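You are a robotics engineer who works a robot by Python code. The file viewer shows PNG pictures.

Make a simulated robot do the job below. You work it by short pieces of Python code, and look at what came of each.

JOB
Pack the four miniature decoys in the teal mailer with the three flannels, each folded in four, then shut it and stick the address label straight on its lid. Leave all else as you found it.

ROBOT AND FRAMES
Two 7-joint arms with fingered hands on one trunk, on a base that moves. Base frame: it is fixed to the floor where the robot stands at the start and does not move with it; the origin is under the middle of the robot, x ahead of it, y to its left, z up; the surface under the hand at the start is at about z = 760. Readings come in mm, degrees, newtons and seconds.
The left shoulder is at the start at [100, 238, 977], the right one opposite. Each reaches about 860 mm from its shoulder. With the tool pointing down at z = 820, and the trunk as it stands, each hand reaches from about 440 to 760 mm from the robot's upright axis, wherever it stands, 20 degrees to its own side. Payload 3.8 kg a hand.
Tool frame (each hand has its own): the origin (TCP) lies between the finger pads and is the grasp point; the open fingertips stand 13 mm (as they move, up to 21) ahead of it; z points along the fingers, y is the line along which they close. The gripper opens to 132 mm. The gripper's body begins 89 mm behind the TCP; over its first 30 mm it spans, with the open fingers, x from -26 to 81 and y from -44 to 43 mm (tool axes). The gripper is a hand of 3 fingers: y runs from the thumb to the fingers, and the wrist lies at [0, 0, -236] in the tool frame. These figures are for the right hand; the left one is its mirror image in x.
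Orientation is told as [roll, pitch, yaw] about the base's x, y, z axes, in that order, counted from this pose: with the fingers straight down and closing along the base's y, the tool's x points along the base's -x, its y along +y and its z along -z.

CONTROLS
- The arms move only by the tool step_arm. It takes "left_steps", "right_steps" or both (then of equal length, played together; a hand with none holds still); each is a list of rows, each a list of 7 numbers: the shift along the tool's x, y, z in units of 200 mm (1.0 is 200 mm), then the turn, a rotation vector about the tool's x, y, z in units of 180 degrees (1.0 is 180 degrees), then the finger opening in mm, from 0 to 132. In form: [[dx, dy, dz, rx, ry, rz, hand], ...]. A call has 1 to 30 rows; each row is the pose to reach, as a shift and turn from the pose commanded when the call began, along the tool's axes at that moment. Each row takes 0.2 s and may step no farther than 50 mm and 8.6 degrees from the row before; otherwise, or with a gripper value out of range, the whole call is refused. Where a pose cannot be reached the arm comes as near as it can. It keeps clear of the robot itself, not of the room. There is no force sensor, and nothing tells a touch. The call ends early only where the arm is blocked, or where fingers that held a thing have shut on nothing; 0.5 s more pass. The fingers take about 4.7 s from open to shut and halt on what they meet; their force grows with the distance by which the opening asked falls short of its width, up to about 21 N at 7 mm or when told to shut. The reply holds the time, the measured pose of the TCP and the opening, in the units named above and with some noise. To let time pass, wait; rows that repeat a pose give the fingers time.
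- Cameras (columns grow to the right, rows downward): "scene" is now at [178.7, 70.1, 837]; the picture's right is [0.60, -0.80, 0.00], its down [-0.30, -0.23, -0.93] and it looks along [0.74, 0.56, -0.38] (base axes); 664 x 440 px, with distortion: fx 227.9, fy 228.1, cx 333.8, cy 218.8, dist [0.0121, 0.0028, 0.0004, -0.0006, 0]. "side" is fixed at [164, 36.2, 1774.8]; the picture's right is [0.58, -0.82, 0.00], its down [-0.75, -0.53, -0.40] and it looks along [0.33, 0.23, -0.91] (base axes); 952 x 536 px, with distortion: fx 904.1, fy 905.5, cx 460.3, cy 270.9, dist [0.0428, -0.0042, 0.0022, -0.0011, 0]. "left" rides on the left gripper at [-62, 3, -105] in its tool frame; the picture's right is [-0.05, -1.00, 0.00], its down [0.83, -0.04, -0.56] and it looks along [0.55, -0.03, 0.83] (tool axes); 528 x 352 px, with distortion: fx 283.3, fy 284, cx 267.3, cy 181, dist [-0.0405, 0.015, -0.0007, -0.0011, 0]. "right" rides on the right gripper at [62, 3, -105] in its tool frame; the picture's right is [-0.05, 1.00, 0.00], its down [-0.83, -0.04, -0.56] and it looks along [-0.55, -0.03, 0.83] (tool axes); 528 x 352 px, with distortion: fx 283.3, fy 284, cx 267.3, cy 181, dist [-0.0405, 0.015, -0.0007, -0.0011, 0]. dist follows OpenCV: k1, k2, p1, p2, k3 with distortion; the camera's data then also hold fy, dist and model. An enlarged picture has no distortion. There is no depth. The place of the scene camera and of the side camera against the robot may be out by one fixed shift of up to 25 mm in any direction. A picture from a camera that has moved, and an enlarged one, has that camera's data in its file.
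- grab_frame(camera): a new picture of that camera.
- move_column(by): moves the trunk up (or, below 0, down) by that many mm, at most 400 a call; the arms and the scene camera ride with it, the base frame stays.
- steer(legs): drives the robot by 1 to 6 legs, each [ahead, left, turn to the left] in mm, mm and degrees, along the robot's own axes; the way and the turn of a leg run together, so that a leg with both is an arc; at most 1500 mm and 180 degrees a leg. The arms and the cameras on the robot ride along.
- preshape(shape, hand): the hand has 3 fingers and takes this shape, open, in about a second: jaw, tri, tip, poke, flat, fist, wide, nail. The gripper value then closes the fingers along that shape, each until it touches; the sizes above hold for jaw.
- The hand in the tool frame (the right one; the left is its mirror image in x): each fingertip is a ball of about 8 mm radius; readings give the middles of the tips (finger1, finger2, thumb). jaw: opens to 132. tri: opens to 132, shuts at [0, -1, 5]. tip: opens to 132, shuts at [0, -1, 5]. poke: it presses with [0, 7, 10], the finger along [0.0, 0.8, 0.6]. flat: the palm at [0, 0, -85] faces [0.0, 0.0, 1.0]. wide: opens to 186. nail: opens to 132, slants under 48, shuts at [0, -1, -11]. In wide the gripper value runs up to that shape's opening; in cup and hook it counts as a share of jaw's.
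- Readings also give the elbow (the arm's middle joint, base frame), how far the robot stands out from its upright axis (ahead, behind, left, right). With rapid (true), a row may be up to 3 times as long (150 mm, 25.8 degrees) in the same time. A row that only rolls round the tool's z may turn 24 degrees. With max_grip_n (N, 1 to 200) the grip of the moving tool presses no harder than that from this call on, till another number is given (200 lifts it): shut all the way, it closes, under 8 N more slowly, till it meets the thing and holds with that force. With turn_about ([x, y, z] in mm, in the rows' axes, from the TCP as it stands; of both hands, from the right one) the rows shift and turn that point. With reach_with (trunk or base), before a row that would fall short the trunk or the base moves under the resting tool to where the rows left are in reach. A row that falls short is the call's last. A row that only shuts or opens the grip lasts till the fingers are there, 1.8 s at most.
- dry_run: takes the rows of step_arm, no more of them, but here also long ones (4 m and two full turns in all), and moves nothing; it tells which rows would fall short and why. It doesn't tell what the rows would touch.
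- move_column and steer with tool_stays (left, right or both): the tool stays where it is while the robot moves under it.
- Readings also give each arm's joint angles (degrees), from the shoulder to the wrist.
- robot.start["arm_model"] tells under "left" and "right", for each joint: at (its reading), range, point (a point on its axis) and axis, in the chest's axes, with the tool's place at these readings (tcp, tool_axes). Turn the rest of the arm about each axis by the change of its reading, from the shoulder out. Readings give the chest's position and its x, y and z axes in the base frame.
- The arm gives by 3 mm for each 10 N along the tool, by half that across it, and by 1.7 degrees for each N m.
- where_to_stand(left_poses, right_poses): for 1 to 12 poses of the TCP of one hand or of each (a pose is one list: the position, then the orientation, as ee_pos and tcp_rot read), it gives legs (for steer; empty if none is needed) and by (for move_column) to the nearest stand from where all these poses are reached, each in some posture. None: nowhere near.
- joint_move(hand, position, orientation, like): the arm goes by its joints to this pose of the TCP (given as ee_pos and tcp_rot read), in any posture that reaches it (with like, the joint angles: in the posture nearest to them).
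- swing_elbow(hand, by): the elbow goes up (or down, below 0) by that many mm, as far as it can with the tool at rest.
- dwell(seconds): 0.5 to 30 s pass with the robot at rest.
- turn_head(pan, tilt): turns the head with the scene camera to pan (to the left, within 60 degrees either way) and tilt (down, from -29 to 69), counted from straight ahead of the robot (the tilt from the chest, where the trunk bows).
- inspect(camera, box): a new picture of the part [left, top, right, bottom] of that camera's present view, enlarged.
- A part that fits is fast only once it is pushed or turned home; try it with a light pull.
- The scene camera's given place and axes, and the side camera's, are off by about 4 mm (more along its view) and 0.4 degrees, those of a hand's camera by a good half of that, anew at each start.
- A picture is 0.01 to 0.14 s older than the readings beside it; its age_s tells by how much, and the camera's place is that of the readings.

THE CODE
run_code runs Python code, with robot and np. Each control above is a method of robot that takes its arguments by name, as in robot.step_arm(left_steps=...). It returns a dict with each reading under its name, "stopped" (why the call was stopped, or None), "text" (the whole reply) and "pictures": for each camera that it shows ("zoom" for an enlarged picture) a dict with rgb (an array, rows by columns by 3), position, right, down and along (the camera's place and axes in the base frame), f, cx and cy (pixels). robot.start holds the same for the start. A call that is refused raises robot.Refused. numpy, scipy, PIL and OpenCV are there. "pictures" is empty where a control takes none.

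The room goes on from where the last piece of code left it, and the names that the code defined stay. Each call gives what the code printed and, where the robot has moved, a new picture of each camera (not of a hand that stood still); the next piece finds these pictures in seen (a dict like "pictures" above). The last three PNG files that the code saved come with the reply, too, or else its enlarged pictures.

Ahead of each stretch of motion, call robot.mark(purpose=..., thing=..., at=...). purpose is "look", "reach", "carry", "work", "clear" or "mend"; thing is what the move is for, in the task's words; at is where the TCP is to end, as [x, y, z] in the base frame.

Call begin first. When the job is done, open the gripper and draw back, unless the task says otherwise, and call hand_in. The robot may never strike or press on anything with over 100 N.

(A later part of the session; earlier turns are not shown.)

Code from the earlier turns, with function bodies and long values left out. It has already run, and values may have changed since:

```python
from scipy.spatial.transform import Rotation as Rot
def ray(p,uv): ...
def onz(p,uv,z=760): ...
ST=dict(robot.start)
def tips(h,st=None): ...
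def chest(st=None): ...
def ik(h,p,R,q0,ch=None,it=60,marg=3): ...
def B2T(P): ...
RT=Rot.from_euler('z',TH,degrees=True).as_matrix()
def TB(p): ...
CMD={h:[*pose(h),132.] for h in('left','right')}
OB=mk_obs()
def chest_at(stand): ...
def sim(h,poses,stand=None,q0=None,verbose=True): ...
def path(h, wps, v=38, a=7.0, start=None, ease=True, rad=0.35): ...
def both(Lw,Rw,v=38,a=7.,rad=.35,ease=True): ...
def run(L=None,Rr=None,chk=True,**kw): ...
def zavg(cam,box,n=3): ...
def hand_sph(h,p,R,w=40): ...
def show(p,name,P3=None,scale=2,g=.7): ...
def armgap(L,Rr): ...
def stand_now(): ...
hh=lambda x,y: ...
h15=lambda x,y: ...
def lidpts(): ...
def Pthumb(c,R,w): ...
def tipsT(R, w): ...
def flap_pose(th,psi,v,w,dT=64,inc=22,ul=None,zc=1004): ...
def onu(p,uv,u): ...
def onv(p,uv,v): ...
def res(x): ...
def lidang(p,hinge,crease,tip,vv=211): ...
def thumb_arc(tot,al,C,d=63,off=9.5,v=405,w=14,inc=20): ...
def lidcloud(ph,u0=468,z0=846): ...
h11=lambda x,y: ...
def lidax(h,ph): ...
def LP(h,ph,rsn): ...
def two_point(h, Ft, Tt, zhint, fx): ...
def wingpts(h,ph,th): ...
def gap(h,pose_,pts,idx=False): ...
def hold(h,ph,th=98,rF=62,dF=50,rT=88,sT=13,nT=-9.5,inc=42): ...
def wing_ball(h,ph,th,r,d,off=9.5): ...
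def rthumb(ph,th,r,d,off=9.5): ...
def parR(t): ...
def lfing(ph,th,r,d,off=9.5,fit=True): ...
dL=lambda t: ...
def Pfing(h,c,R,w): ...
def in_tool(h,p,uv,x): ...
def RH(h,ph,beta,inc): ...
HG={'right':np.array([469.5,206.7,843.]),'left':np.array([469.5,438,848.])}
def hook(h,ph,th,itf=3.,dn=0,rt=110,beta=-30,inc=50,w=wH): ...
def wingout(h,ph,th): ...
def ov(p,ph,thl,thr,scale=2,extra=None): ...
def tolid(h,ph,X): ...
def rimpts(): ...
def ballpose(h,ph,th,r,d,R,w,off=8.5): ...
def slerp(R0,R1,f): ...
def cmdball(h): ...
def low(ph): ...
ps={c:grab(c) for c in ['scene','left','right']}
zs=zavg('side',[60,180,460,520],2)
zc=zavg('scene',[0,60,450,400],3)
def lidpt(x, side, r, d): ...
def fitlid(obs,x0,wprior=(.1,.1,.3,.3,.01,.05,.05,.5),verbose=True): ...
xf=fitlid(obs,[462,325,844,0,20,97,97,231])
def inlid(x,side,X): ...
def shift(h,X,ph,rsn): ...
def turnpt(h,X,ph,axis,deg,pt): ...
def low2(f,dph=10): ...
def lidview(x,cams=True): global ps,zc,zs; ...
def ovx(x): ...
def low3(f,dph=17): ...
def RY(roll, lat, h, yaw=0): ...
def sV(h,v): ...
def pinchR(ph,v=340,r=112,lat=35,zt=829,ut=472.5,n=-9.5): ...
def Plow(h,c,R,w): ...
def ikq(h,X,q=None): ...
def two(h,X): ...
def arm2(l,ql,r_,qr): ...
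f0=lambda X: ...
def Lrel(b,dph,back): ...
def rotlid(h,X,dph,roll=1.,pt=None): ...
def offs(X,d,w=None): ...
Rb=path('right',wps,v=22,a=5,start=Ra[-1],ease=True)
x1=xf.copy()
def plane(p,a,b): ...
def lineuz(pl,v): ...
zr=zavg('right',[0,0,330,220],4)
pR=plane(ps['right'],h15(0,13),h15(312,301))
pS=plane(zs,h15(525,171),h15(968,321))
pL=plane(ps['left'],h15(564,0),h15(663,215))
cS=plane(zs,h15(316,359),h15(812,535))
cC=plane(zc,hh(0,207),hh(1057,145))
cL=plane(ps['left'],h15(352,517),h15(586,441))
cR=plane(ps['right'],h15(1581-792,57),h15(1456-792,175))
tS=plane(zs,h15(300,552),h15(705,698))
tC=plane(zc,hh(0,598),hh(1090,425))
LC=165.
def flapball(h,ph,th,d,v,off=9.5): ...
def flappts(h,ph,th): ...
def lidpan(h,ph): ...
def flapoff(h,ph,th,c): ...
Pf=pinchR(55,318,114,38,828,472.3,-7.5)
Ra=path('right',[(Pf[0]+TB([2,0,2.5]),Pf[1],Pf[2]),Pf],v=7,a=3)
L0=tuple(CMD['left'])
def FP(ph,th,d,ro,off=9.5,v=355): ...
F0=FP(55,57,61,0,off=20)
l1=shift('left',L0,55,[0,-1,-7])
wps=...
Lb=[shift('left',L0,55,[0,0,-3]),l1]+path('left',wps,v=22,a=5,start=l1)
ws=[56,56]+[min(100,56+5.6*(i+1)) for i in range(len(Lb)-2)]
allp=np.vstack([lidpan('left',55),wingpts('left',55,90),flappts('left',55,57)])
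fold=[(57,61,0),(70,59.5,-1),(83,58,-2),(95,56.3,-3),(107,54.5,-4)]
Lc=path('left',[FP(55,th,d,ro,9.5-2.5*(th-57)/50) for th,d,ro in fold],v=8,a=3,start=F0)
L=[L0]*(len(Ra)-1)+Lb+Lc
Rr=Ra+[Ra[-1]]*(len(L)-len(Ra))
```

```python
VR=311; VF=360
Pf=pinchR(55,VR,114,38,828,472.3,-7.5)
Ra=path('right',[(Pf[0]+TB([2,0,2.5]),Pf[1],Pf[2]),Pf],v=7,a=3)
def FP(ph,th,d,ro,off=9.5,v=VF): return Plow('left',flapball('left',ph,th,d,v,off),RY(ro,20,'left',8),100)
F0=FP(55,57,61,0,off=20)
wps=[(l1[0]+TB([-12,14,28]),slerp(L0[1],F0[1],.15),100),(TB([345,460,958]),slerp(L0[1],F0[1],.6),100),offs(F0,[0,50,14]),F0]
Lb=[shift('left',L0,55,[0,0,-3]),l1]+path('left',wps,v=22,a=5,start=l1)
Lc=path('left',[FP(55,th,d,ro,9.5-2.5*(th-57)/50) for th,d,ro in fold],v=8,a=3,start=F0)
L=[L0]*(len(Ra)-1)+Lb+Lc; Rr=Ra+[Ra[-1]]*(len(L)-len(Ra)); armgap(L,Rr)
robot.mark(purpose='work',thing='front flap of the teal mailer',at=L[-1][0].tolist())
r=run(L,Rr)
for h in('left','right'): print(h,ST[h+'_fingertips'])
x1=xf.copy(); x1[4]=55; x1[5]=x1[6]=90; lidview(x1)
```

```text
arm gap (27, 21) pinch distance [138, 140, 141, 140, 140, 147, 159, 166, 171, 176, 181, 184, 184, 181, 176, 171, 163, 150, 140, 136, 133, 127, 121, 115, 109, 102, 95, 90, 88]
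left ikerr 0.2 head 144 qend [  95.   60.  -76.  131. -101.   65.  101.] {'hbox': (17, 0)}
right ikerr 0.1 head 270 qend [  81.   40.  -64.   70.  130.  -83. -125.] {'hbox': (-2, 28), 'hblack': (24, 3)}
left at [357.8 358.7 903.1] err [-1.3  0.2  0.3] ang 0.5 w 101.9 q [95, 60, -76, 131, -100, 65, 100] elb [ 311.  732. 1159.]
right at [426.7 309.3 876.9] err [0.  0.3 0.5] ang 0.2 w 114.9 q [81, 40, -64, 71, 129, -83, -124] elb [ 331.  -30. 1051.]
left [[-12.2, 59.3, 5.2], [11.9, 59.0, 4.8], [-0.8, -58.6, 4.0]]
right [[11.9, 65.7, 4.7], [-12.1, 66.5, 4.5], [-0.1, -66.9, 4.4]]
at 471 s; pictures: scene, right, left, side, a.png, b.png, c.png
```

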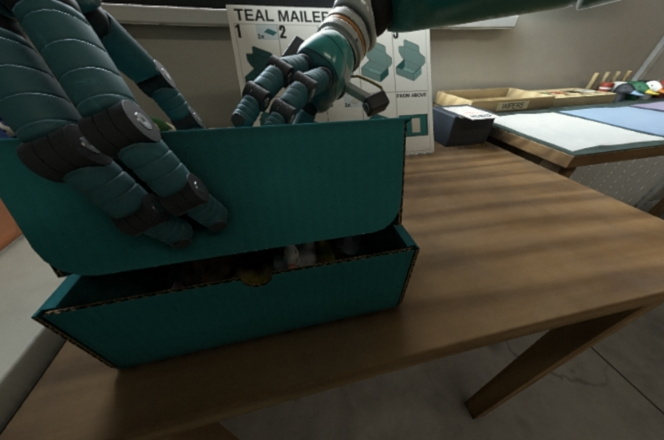

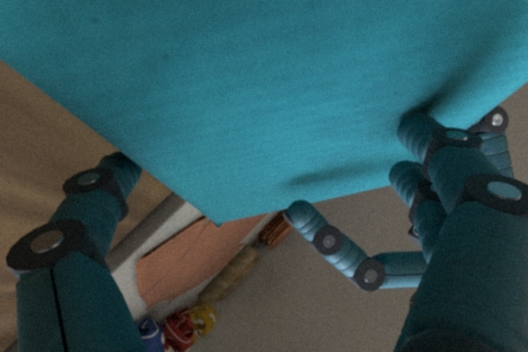

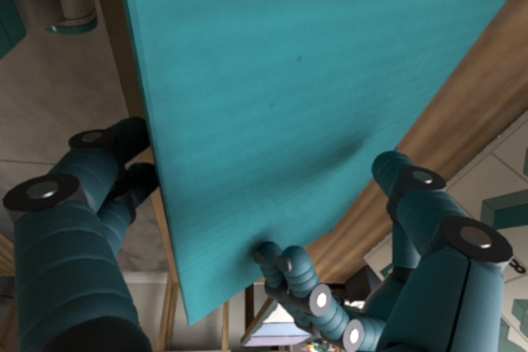

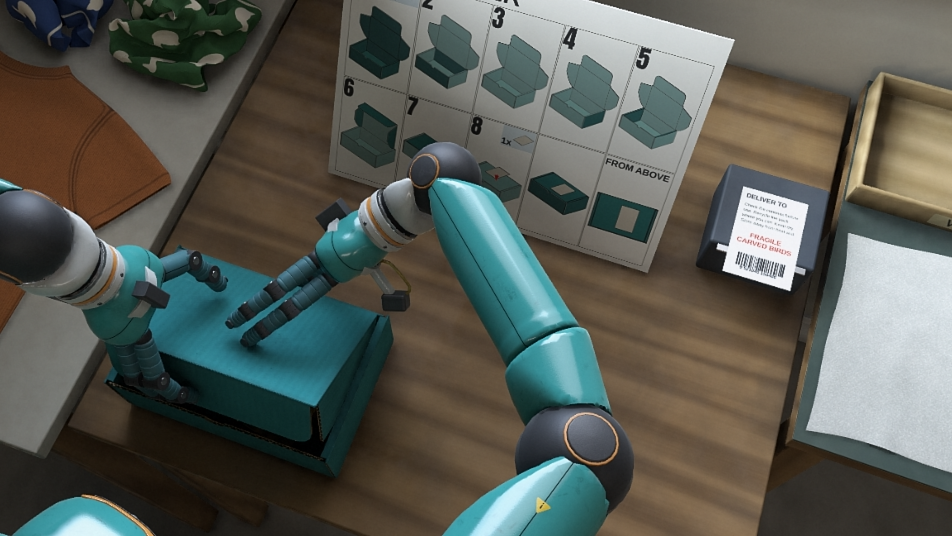

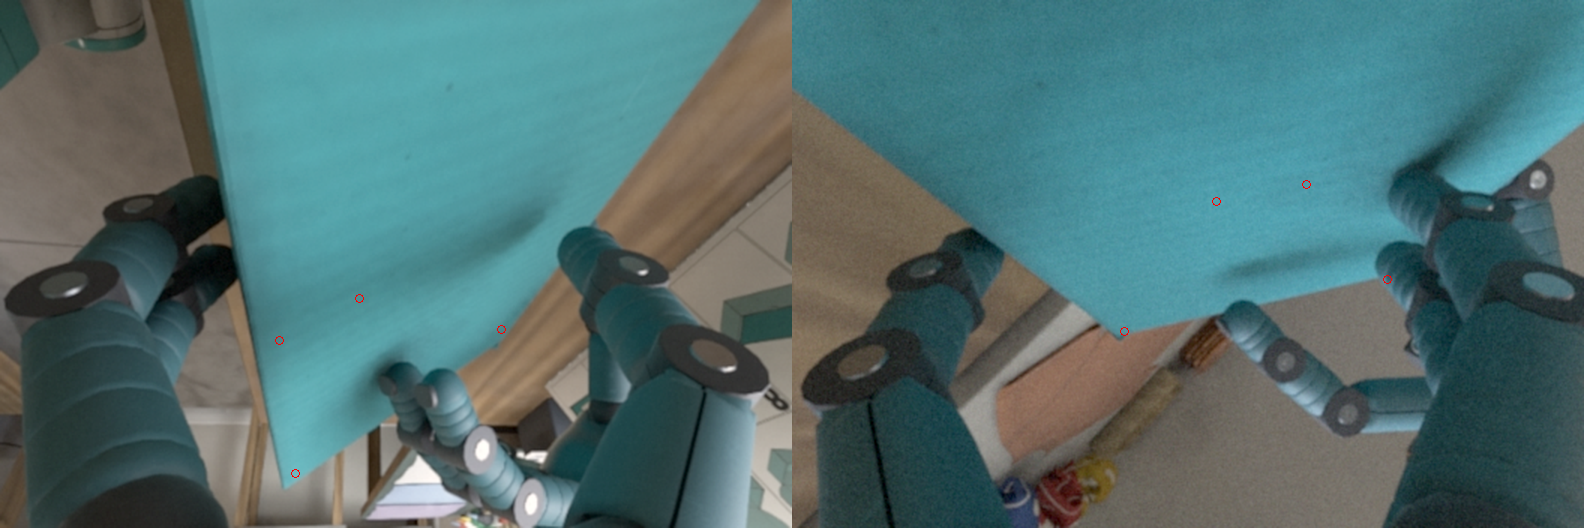

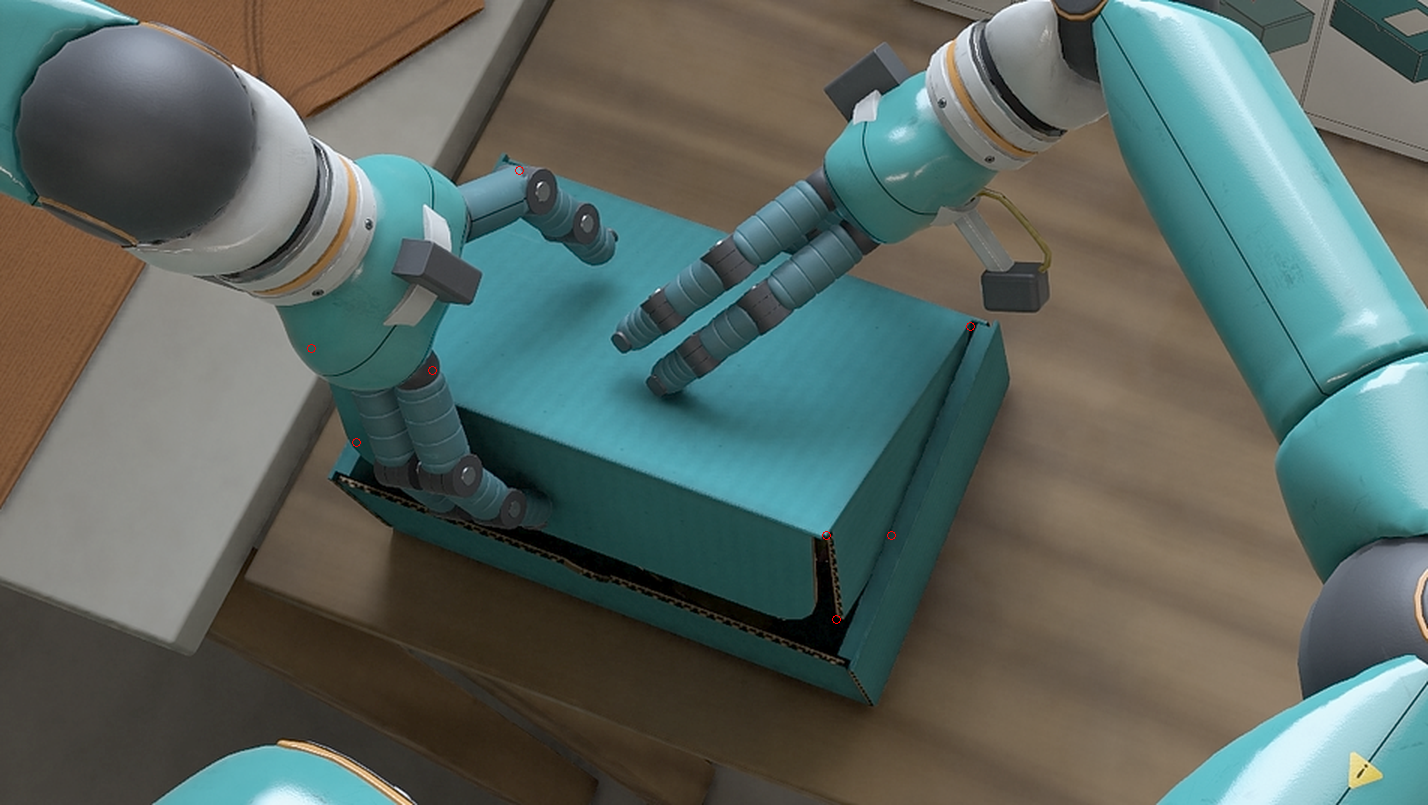

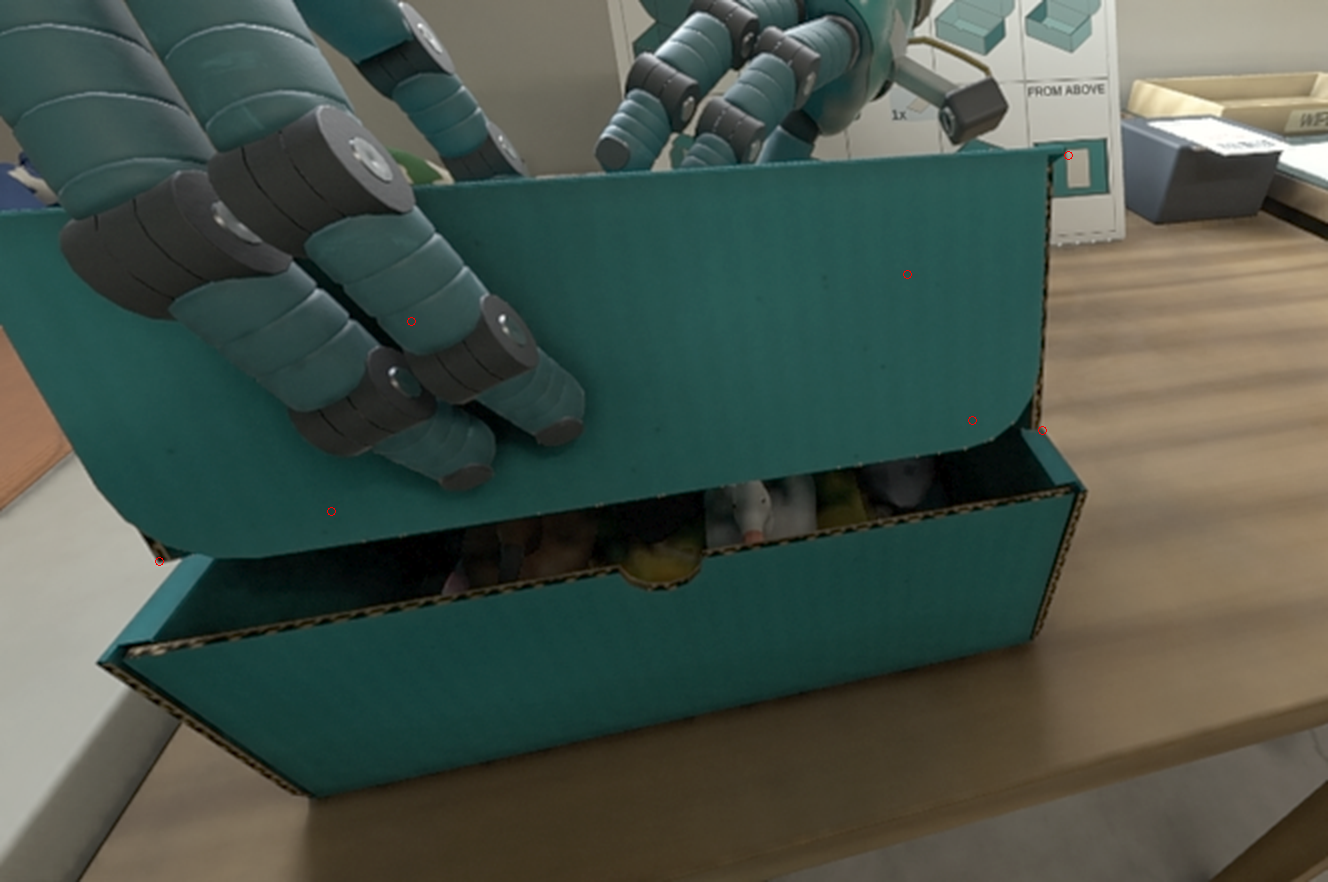

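```python
tS=plane(zs,h15(560,537),h15(780,619)); tC=plane(zc,hh(262,557),hh(965,449))
rS=plane(zs,h15(345,480),h15(840,662)); rC=plane(zc,hh(135,652),hh(1068,491))
cS=plane(zs,h15(460,405),h15(812,535)); cC=plane(zc,hh(0,211),hh(1050,148))
for v in(230,320,420): print(v,'tip(outer)',lineuz([tS,tC],v),'rim(mid)',lineuz([rS,rC],v),'crease',lineuz([cS,cC],v))
for nm,uv in(('BL',(314,797)),('BR',(1034,640))): print(nm,B2T(onz(zc,hh(*uv),760)).round(1))
print(np.round([B2T(t) for t in tips('left')],1))
```

```text
230 tip(outer) [302.2 863.1] rim(mid) [296.9 844. ] crease [325.8 936.9]
320 tip(outer) [302.1 862.6] rim(mid) [296.1 844.1] crease [325.9 936.6]
420 tip(outer) [301.9 862. ] rim(mid) [295.3 844.1] crease [325.9 936.4]
BL [295.  450.1 760. ]
BR [296.8 200.3 760. ]
[[298.4 360.4 890.4]
 [301.3 338.  898.9]
 [416.1 366.1 902.7]]
at 471 s; pictures: none, as the robot has not moved
```

```python
WR=CMD['right'][2]; Lf=tuple(CMD['left']); Rf=tuple(CMD['right'])
HG['right']=np.array([461.3,207.5,842.5]); HG['left']=np.array([459.8,438.5,845.])
c0=tolid('right',55,two('right',Rf)[1])[0]; print(c0)
def pinch2(ph,dn=0):
    X=pinchR(ph,VR,c0[0],38,828+np.radians(ph-55)*7,472.3,c0[2]+dn); c=two('right',X)[1]; return Plow('right',c,X[1],WR)
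st=[(57,109,54.2,-5),(60,109.3,54,-7),(63.5,109.3,53.7,-9),(67.3,108.3,53.3,-11.5)]
Lw=[FP(ph,th,d,ro,7) for ph,th,d,ro in st]; Rw=[pinch2(s_[0],0.5) for s_ in st]
print([float(gap('left',x,lidpan('left',s_[0]))) for x,s_ in zip(Lw,st)],np.round(two('left',Lw[-1]),1),np.round(two('right',Rw[-1]),1))
L,Rr=both(Lw,Rw,v=6,a=2.5); armgap(L,Rr)
robot.mark(purpose='work',thing='front flap and lid of the teal mailer',at=L[-1][0].tolist())
r=run(L,Rr)
for h in('left','right'): print(h,ST[h+'_fingertips'])
zs=zavg('side',[60,180,460,520],2); zc=zavg('scene',[0,60,450,400],3); show(zs,'b.png',None,1.5); show(zc,'c.png',None,2)
```

```text
[114.65532164  95.5         -7.04113885]
[9.3, 8.1, 6.7, 6.4] [[296.5 360.  856.1]
 [298.  337.4 864.1]
 [410.2 364.9 884.3]] [[366.1 322.  905.1]
 [358.1 303.  892.8]
 [474.  311.  828.4]]
arm gap (44, 0) pinch distance [86, 85, 84, 84, 84, 84]
left ikerr 0.2 head 174 qend [  92.   58.  -79.  136. -117.   67.  110.] {'hbox': (4, 5)}
right ikerr 0.3 head 268 qend [  80.   45.  -64.   83.  122.  -73. -124.] {'hbox': (-2, 0), 'hblack': (25, 3)}
left at [351.3 358.  877. ] err [-1.1 -0.2  0.7] ang 0.4 w 100.0 q [92, 58, -79, 136, -117, 67, 109] elb [ 313.  728. 1139.]
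right at [419.8 309.3 867.9] err [0.1 0.3 1. ] ang 0.3 w 115.8 q [80, 45, -64, 83, 122, -73, -125] elb [ 320.  -56. 1058.]
left [[-12.2, 55.8, 5.8], [11.8, 57.4, 6.1], [-0.8, -58.6, 4.0]]
right [[12.1, 66.7, 5.5], [-12.1, 66.5, 4.5], [-0.1, -66.9, 4.4]]
at 473 s; pictures: scene, right, left, side, b.png, c.png
```

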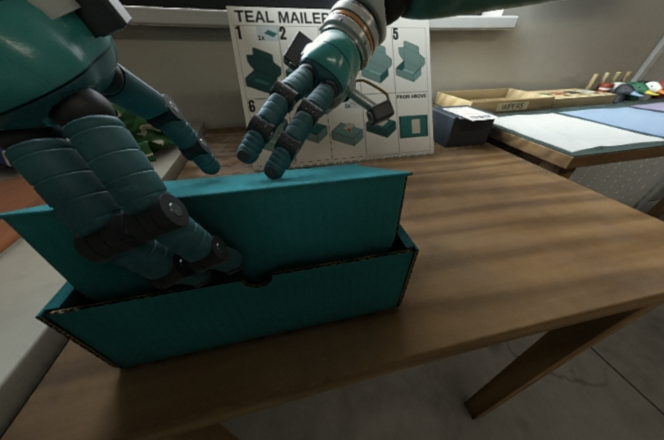

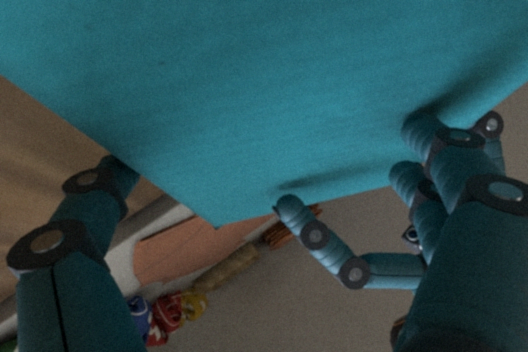

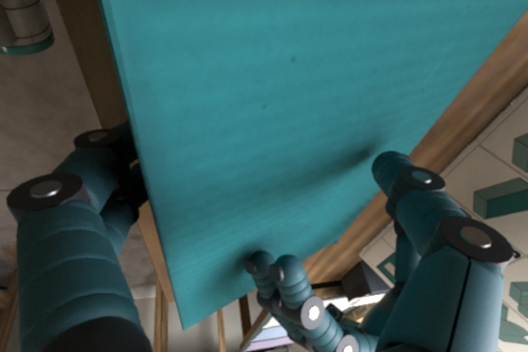

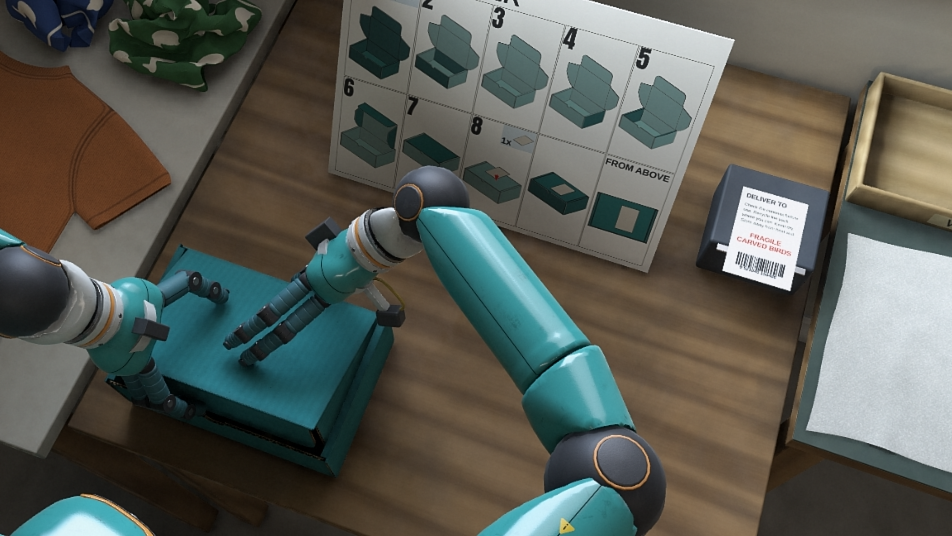

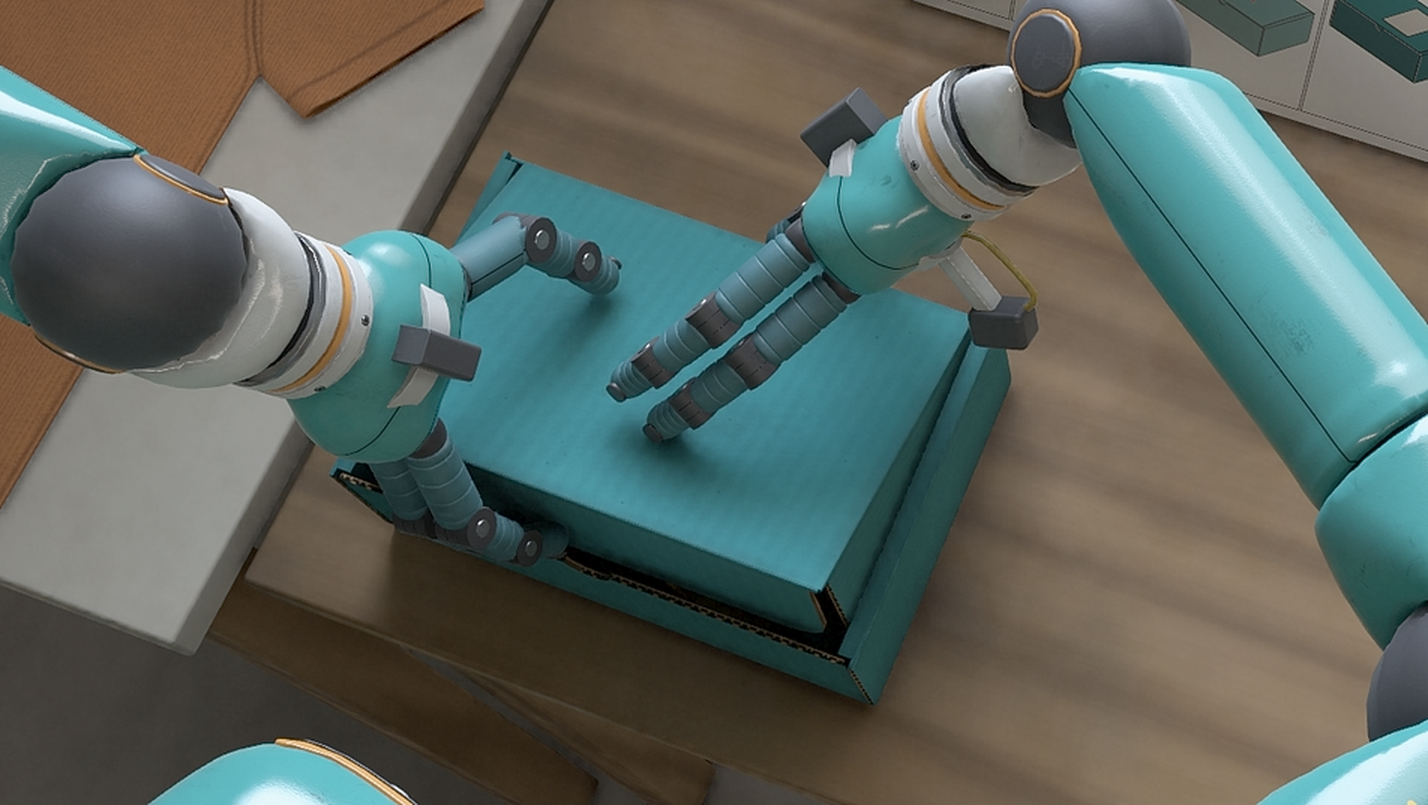

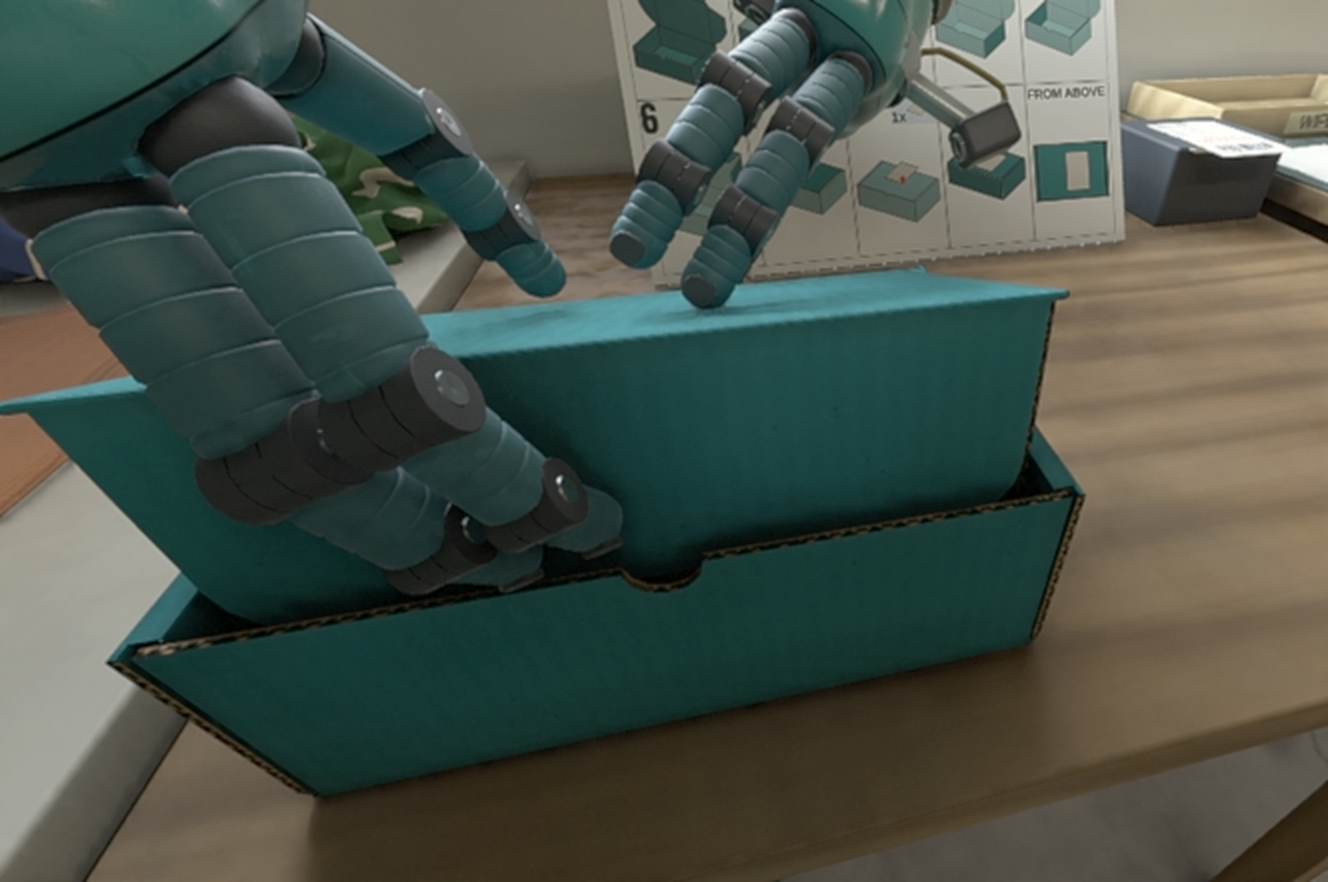

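```python
L0=tuple(CMD['left'])
La=[offs(L0,[-2.5,0,0.3]),offs(L0,[-6.5,0,1]),offs(L0,[-11,1,4])]
Lend=(TB([375,455,965]),RY(0,25,'left',0),100)
Lb=path('left',[offs(L0,[-14,12,35]),Lend],v=18,a=4,start=La[-1])
phs=[67.8,68.8,70.3,73,76.5,80,83.5,86.5,88.7,90,90.6]
Rr=[pinch2(p_,0.5+1.0*(p_-67)/23) for p_ in phs]
L=La+Lb; print(len(L),len(Rr),np.round(two('right',Rr[-1]),1)); n=max(len(L),len(Rr)); L=L+[L[-1]]*(n-len(L)); Rr=Rr+[Rr[-1]]*(n-len(Rr)); armgap(L,Rr)
print([float(gap('left',x,np.vstack([lidpan('left',p_),flappts('left',p_,103)]))) for x,p_ in zip(L,phs)])
robot.mark(purpose='work',thing='lid of the teal mailer',at=Rr[-1][0].tolist())
r=run(L,Rr)
for h in('left','right'): print(h,ST[h+'_fingertips'])
zs=zavg('side',[60,180,460,520],2); zc=zavg('scene',[0,60,450,400],3); show(zs,'b.png',None,1.5); show(zc,'c.png',None,2)
```

```text
12 11 [[349.3 322.  861.3]
 [346.6 303.  846.8]
 [478.3 311.  831.3]]
arm gap (42, 2) pinch distance [86, 89, 93, 98, 108, 119, 132, 145, 160, 175, 187, 192]
[-4.4, -0.3, 4.5, 5.7, 6.8, 17.9, 37.5, 56.9, 74.2, 88.8, 100.4]
left ikerr 0.3 head 165 qend [ 93.  82. -70. 126. -71.  62.  62.] {'hbox': (5, 0)}
right ikerr 0.2 head 269 qend [  78.   52.  -67.  103.  102.  -55. -120.] {'hbox': (0, 1), 'hwhite': (17, 10), 'hblack': (25, 0)}
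left at [374.8 454.9 965.4] err [-0.2 -0.1  0.4] ang 0.2 w 99.4 q [93, 82, -69, 126, -71, 63, 62] elb [ 226.  813. 1200.]
right at [413.4 309.2 847.2] err [-0.   0.3  1. ] ang 0.4 w 116.2 q [78, 52, -68, 103, 102, -55, -120] elb [ 302.  -94. 1068.]
left [[-11.6, 57.6, 5.2], [12.1, 57.0, 5.2], [-0.8, -58.6, 4.0]]
right [[12.0, 65.9, 6.0], [-12.1, 66.5, 4.5], [-0.1, -66.9, 4.4]]
at 476 s; pictures: scene, right, left, side, b.png, c.png
```

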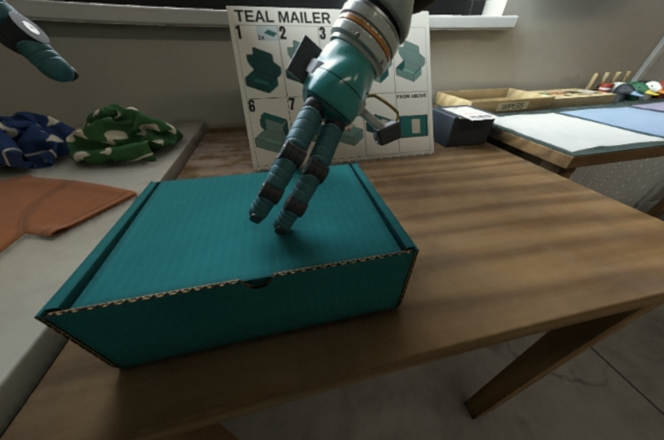

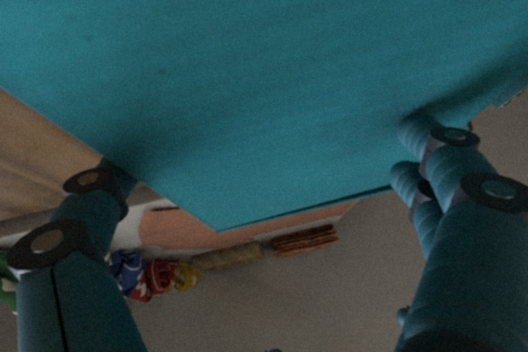

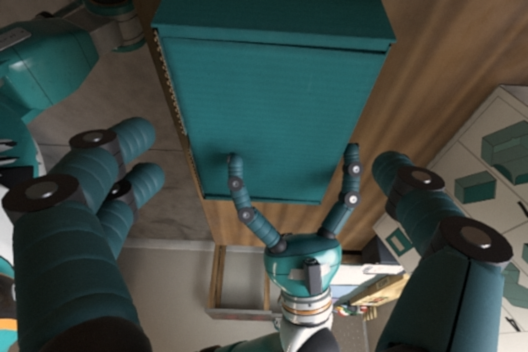

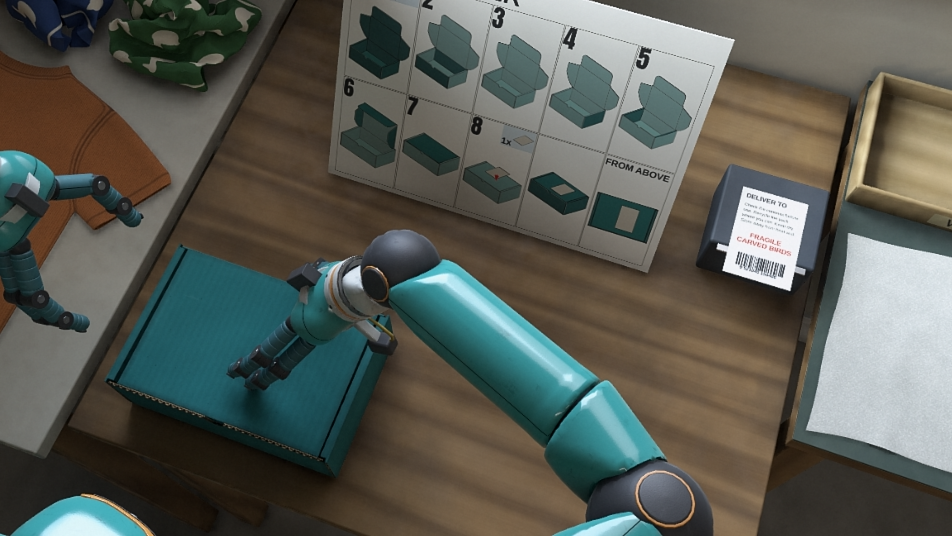

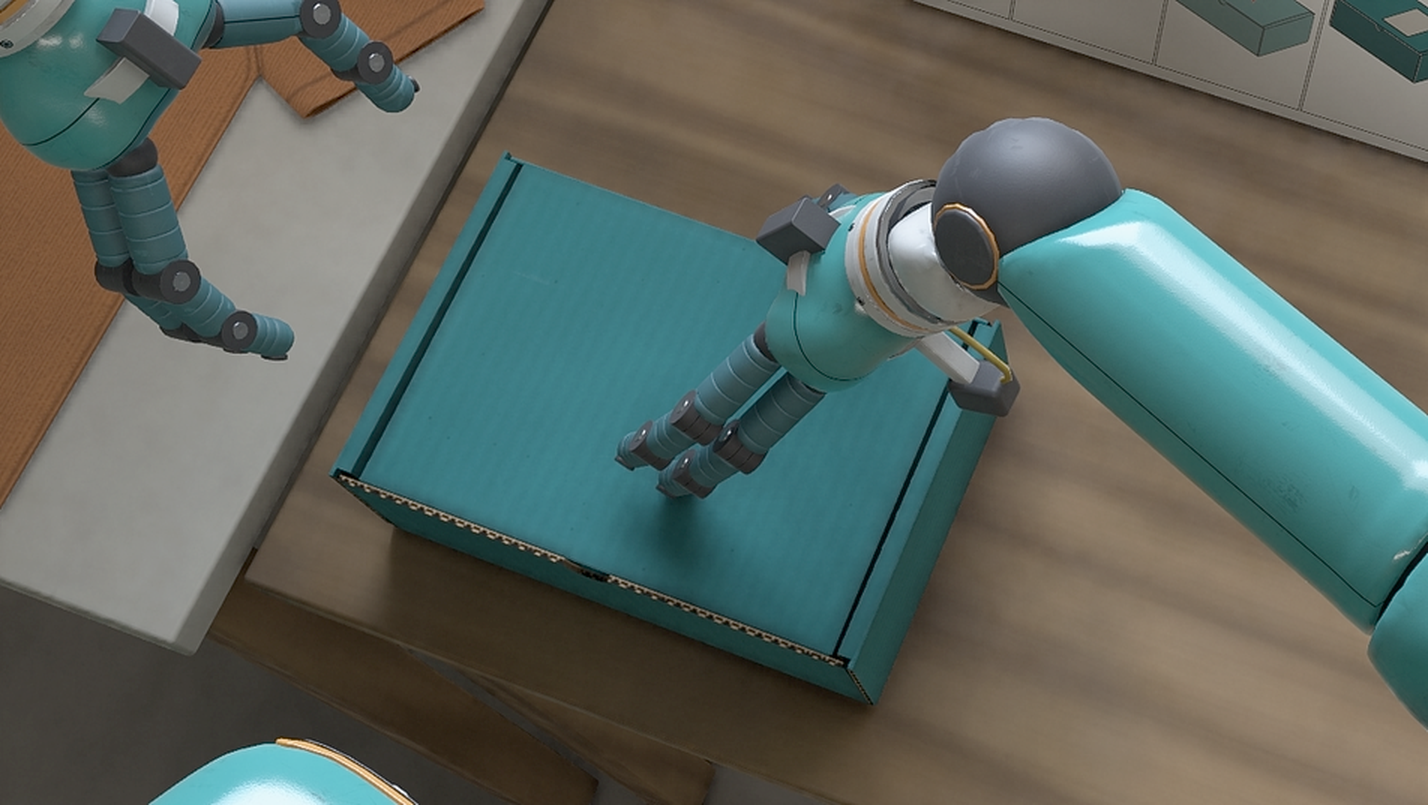

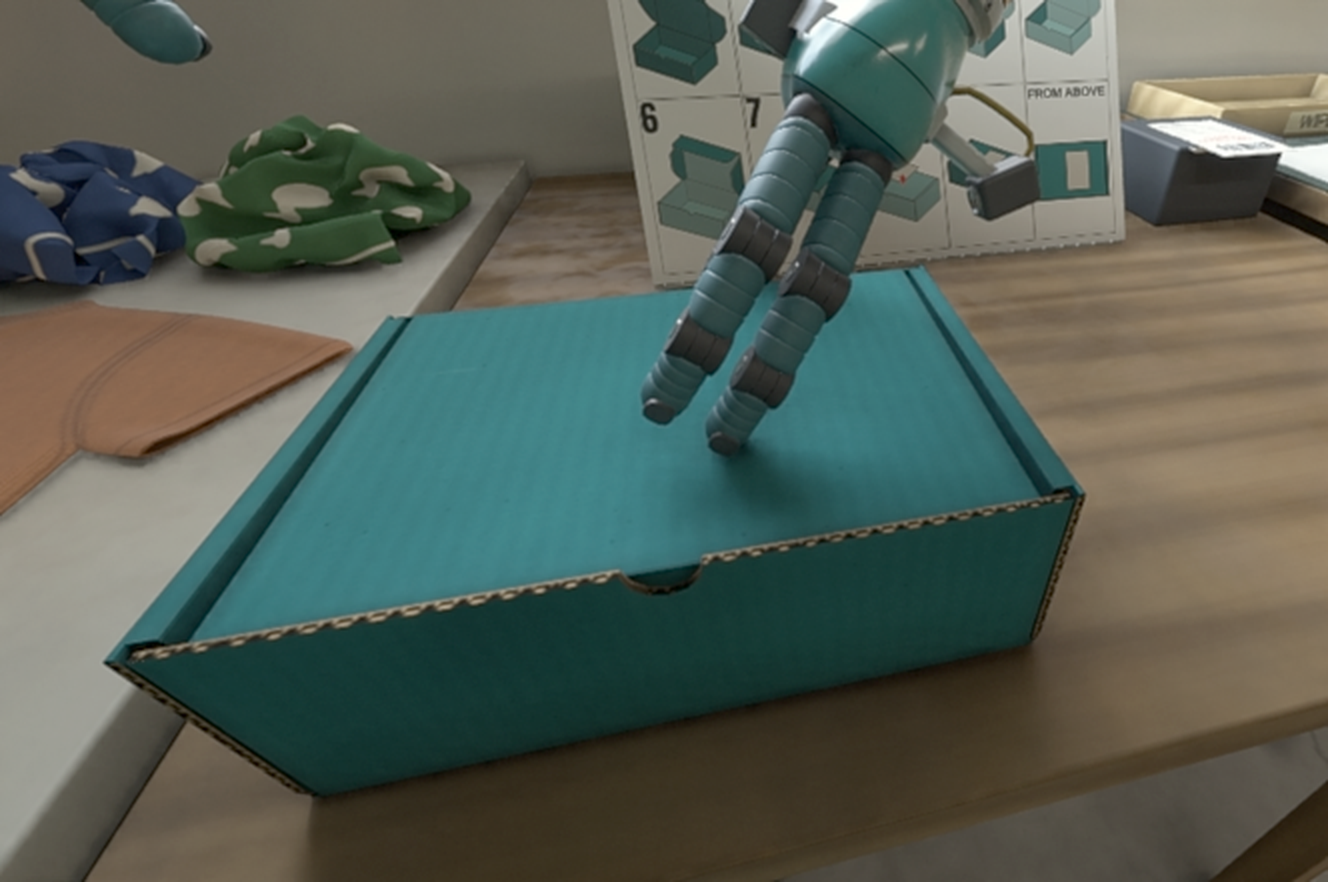

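```python
z1=zavg('side',[680,150,850,310],4); show(z1,'a.png',None,1.5,g=1.0)
z2=zavg('scene',[425,90,505,155],6); show(z2,'b.png',None,1.5)
z3=zavg('side',[440,90,700,270],3); show(z3,'c.png',None,1.5)
print(OB.keys())
```

```text
dict_keys(['box', 'card', 'printer', 'bench', 'green', 'white', 'grey', 'brown', 'black'])
at 476 s; pictures: a.png, b.png, c.png
```

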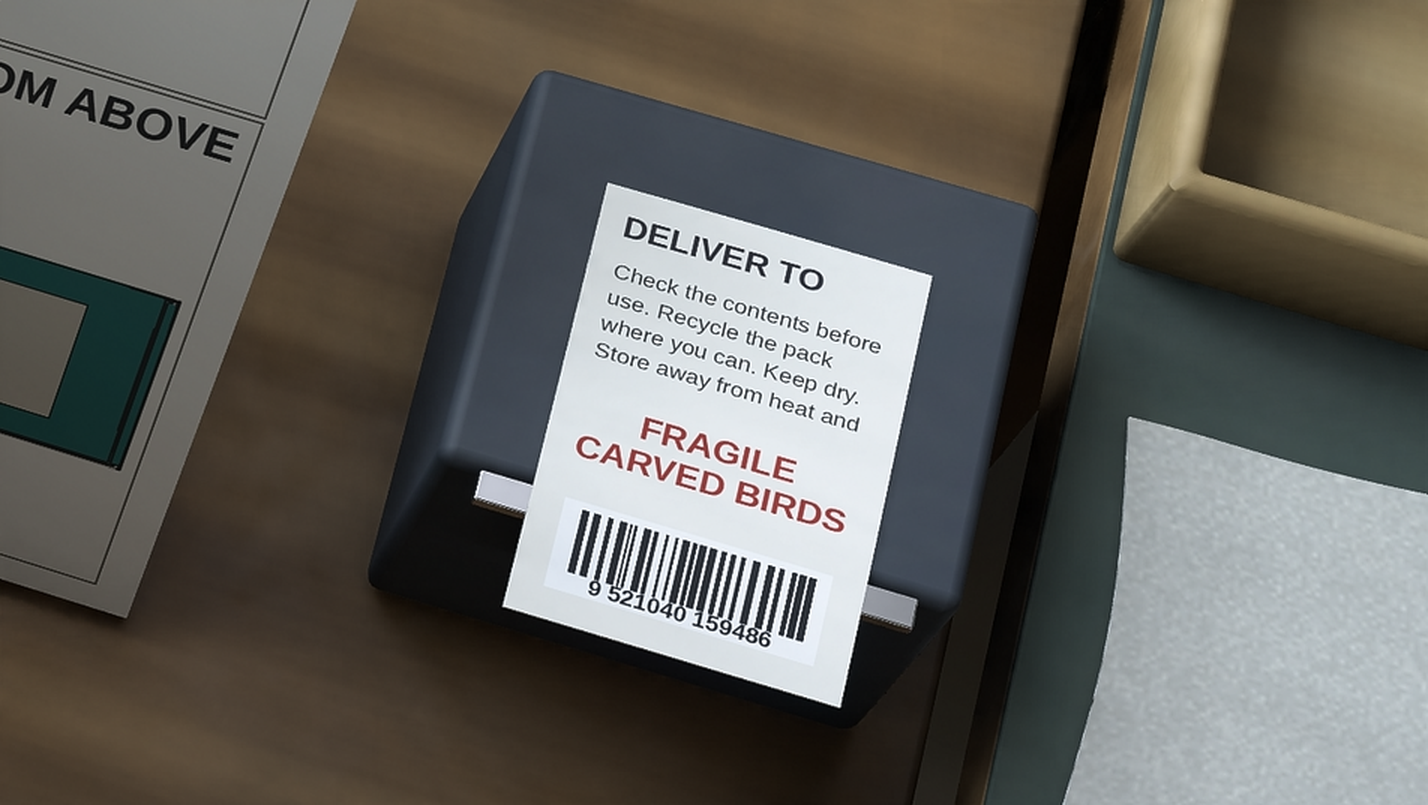

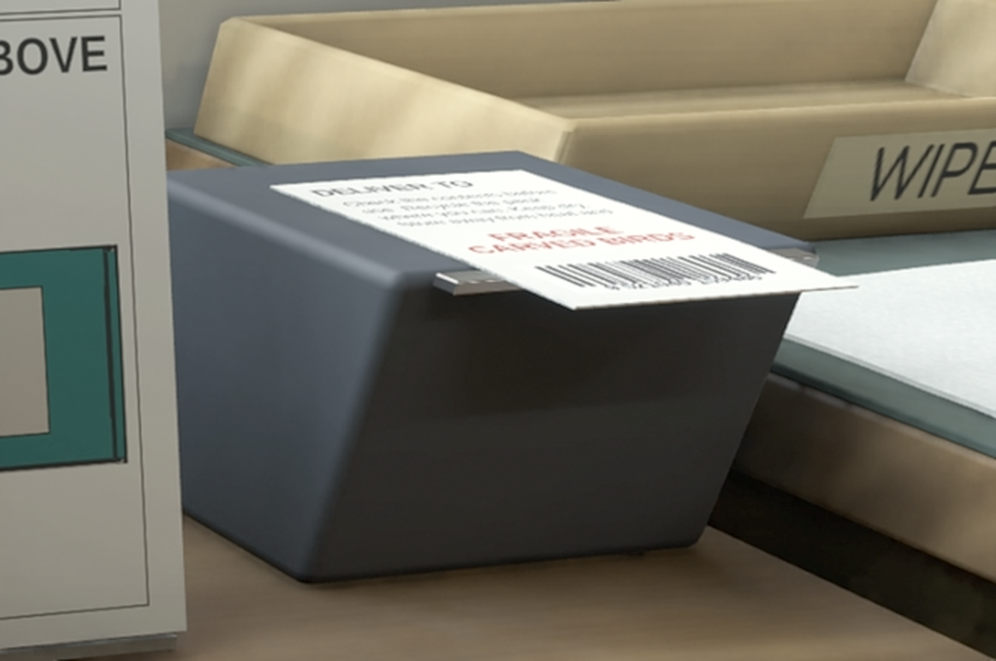

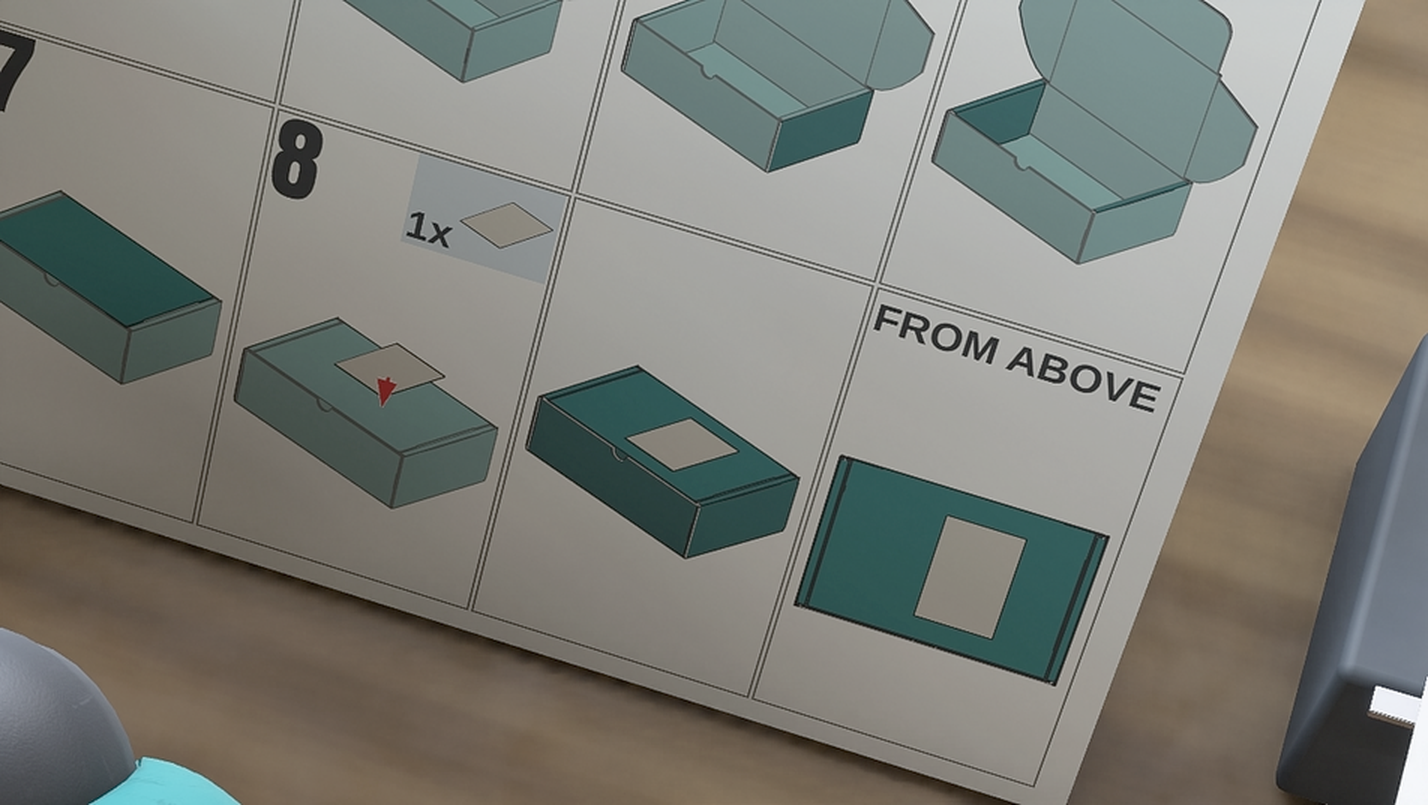

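```python
print([k for k in robot.start.keys()]); t=robot.start['text']; i=t.find('tip'); print(t[:1500])
def RLab(psi,gam_,up='thumb'):
    a,g=np.radians([psi,gam_]); z=np.array([np.cos(a)*np.cos(g),np.sin(a)*np.cos(g),-np.sin(g)]); y=-np.array([np.cos(a)*np.sin(g),np.sin(a)*np.sin(g),np.cos(g)])
    if up!='thumb': y=-y
    return RT@np.c_[np.cross(y,z),y,z]
def tiltv(R,deg): return RT@Rot.from_euler('y',deg,degrees=True).as_matrix()@RT.T@R
for psi in(0,10,20):
  for up in('thumb','fingers'):
    R=RLab(psi,5,up); X=(TB([658,-170,835]),R,30)
    pre=path('right',[offs(tuple(CMD['right']),[0,-10,40]),(TB([590,-185,850]),R,30),X],v=30,a=6)
    q,e=ikq('right',pre); Rp=tiltv(R,20); Y=(TB([335,310,880]),Rp,0)
    out=[]
    for stand in((-190,330,0),(-160,420,0),(-230,315,0)):
        qq=q.copy(); ch0=chest()
        for f in np.linspace(0,1,25):
            s_=tuple(np.array(stand_now())*(1-f)+np.array(stand)*f); p_=X[0]*(1-f)+Y[0]*f+[0,0,60*np.sin(np.pi*f)]
            qq,ee=ik('right',p_,slerp(R,Rp,f),qq,chest_at(s_),marg=1)
        out.append((qq.round(0).tolist(),round(ee,1)))
    print(psi,up,'turn %.0f'%np.degrees(Rot.from_matrix(CMD['right'][1].T@R).magnitude()),q,e,'minz %.0f'%(hand_sph('right',*X)[:,2]-hand_sph('right',*X)[:,3]).min(),out)
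```

```text
['stopped', 'text', 't', 'left_ee_pos', 'left_tcp_rot', 'left_grip_width', 'left_shape', 'left_fingertips', 'left_joint angles', 'left_elbow', 'right_ee_pos', 'right_tcp_rot', 'right_grip_width', 'right_shape', 'right_fingertips', 'right_joint angles', 'right_elbow', 'trunk travel left (down, up)', 'robot x, y, heading', 'stands out', 'chest position', 'chest axes', 'head pan, tilt', 'pictures', 'arm_model']
t: 0.0
left_ee_pos: [325.4, 364.9, 990.6]
left_tcp_rot: [-0.1, -0.5, -0.3]
left_grip_width: 131.8
left_shape: jaw
left_fingertips: [[-12.3, 73.8, 4.8], [12.2, 74.3, 5.2], [-0.3, -75.0, 4.2]]
left_joint angles: [79.5, 135.2, -19.4, 120.7, -44.3, 97.4, -59.2]
left_elbow: [63.1, 499.0, 1165.1]
right_ee_pos: [441.4, 31.5, 1002.8]
right_tcp_rot: [0.3, -0.4, -0.2]
right_grip_width: 131.8
right_shape: jaw
right_fingertips: [[12.1, 73.6, 5.2], [-12.5, 73.3, 3.9], [0.9, -75.4, 4.5]]
right_joint angles: [153.2, 41.9, -78.1, 87.4, 121.2, -99.4, -7.7]
right_elbow: [374.9, -253.9, 1173.1]
trunk travel left (down, up): [-282.0, 199.0]
robot x, y, heading: [0.4, 4.6, -0.1]
stands out: [480.0, 290.0, 580.0, 310.0]
chest position: [57.7, -0.3, 985.6]
chest axes: [[0.8336, 0.0, -0.5524], [0.0, 1.0, 0.0], [0.5524, 0.0, 0.8336]]
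head pan, tilt: [36.8, 22.1]
0 thumb turn 101 [ 30.  38.   5.  69. -71.   8. -74.] 0.2 minz 780 [([59.0, 26.0, -62.0, 117.0, -16.0, -95.0, -104.0], np.float64(0.0)), ([50.0, 42.0, -59.0, 131.0, -15.0, -92.0, -103.0], np.float64(0.0)), ([63.0, 25.0, -61.0, 108.0, -12.0, -90.0, -103.0], np.float64(0.0))]
0 fingers turn 152 [  30.   44.   -4.   69.  162.   -4. -119.] 0.1 minz 780 [([31.0, -1.0, -34.0, 116.0, 144.0, 75.0, -143.0], np.float64(0.0)), ([21.0, 8.0, -28.0, 130.0, 153.0, 74.0, -148.0], np.float64(0.0)), ([33.0, -9.0, -26.0, 107.0, 143.0, 68.0, -148.0], np.float64(0.0))]
10 thumb turn 98 [  33.   49.   -9.   60.  -20.   19. -113.] 0.2 minz 780 [([48.0, 28.0, -52.0, 121.0, -15.0, -80.0, -115.0], np.float64(0.0)), ([38.0, 43.0, -46.0, 133.0, -12.0, -75.0, -114.0], np.float64(0.0)), ([54.0, 26.0, -52.0, 112.0, -12.0, -76.0, -114.0], np.float64(0.0))]
10 fingers turn 144 [  33.   49.   -9.   60.  162.  -19. -113.] 0.2 minz 780 [([24.0, -5.0, -25.0, 120.0, 157.0, 64.0, -159.0], np.float64(0.0)), ([27.0, 30.0, -36.0, 132.0, 163.0, 71.0, -130.0], np.float64(9.1)), ([28.0, -15.0, -17.0, 111.0, 157.0, 59.0, -169.0], np.float64(0.0))]
20 thumb turn 97 [  47.   62.  -49.   47.   29.   38. -134.] 0.2 minz 780 [([32.0, 16.0, -31.0, 122.0, -6.0, -63.0, -145.0], np.float64(0.0)), ([22.0, 30.0, -24.0, 132.0, 4.0, -59.0, -145.0], np.float64(0.0)), ([38.0, 16.0, -31.0, 114.0, -5.0, -61.0, -143.0], np.float64(0.0))]
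20 fingers turn 137 [  39.   51.  -14.   47.  161.  -37. -111.] 0.3 minz 780 [([37.0, 29.0, -43.0, 122.0, 163.0, 63.0, -122.0], np.float64(27.5)), ([98.0, 61.0, -117.0, 134.0, 163.0, 70.0, -53.0], np.float64(0.3)), ([35.0, 10.0, -32.0, 112.0, 163.0, 62.0, -142.0], np.float64(30.3))]
at 476 s; pictures: none, as the robot has not moved
```

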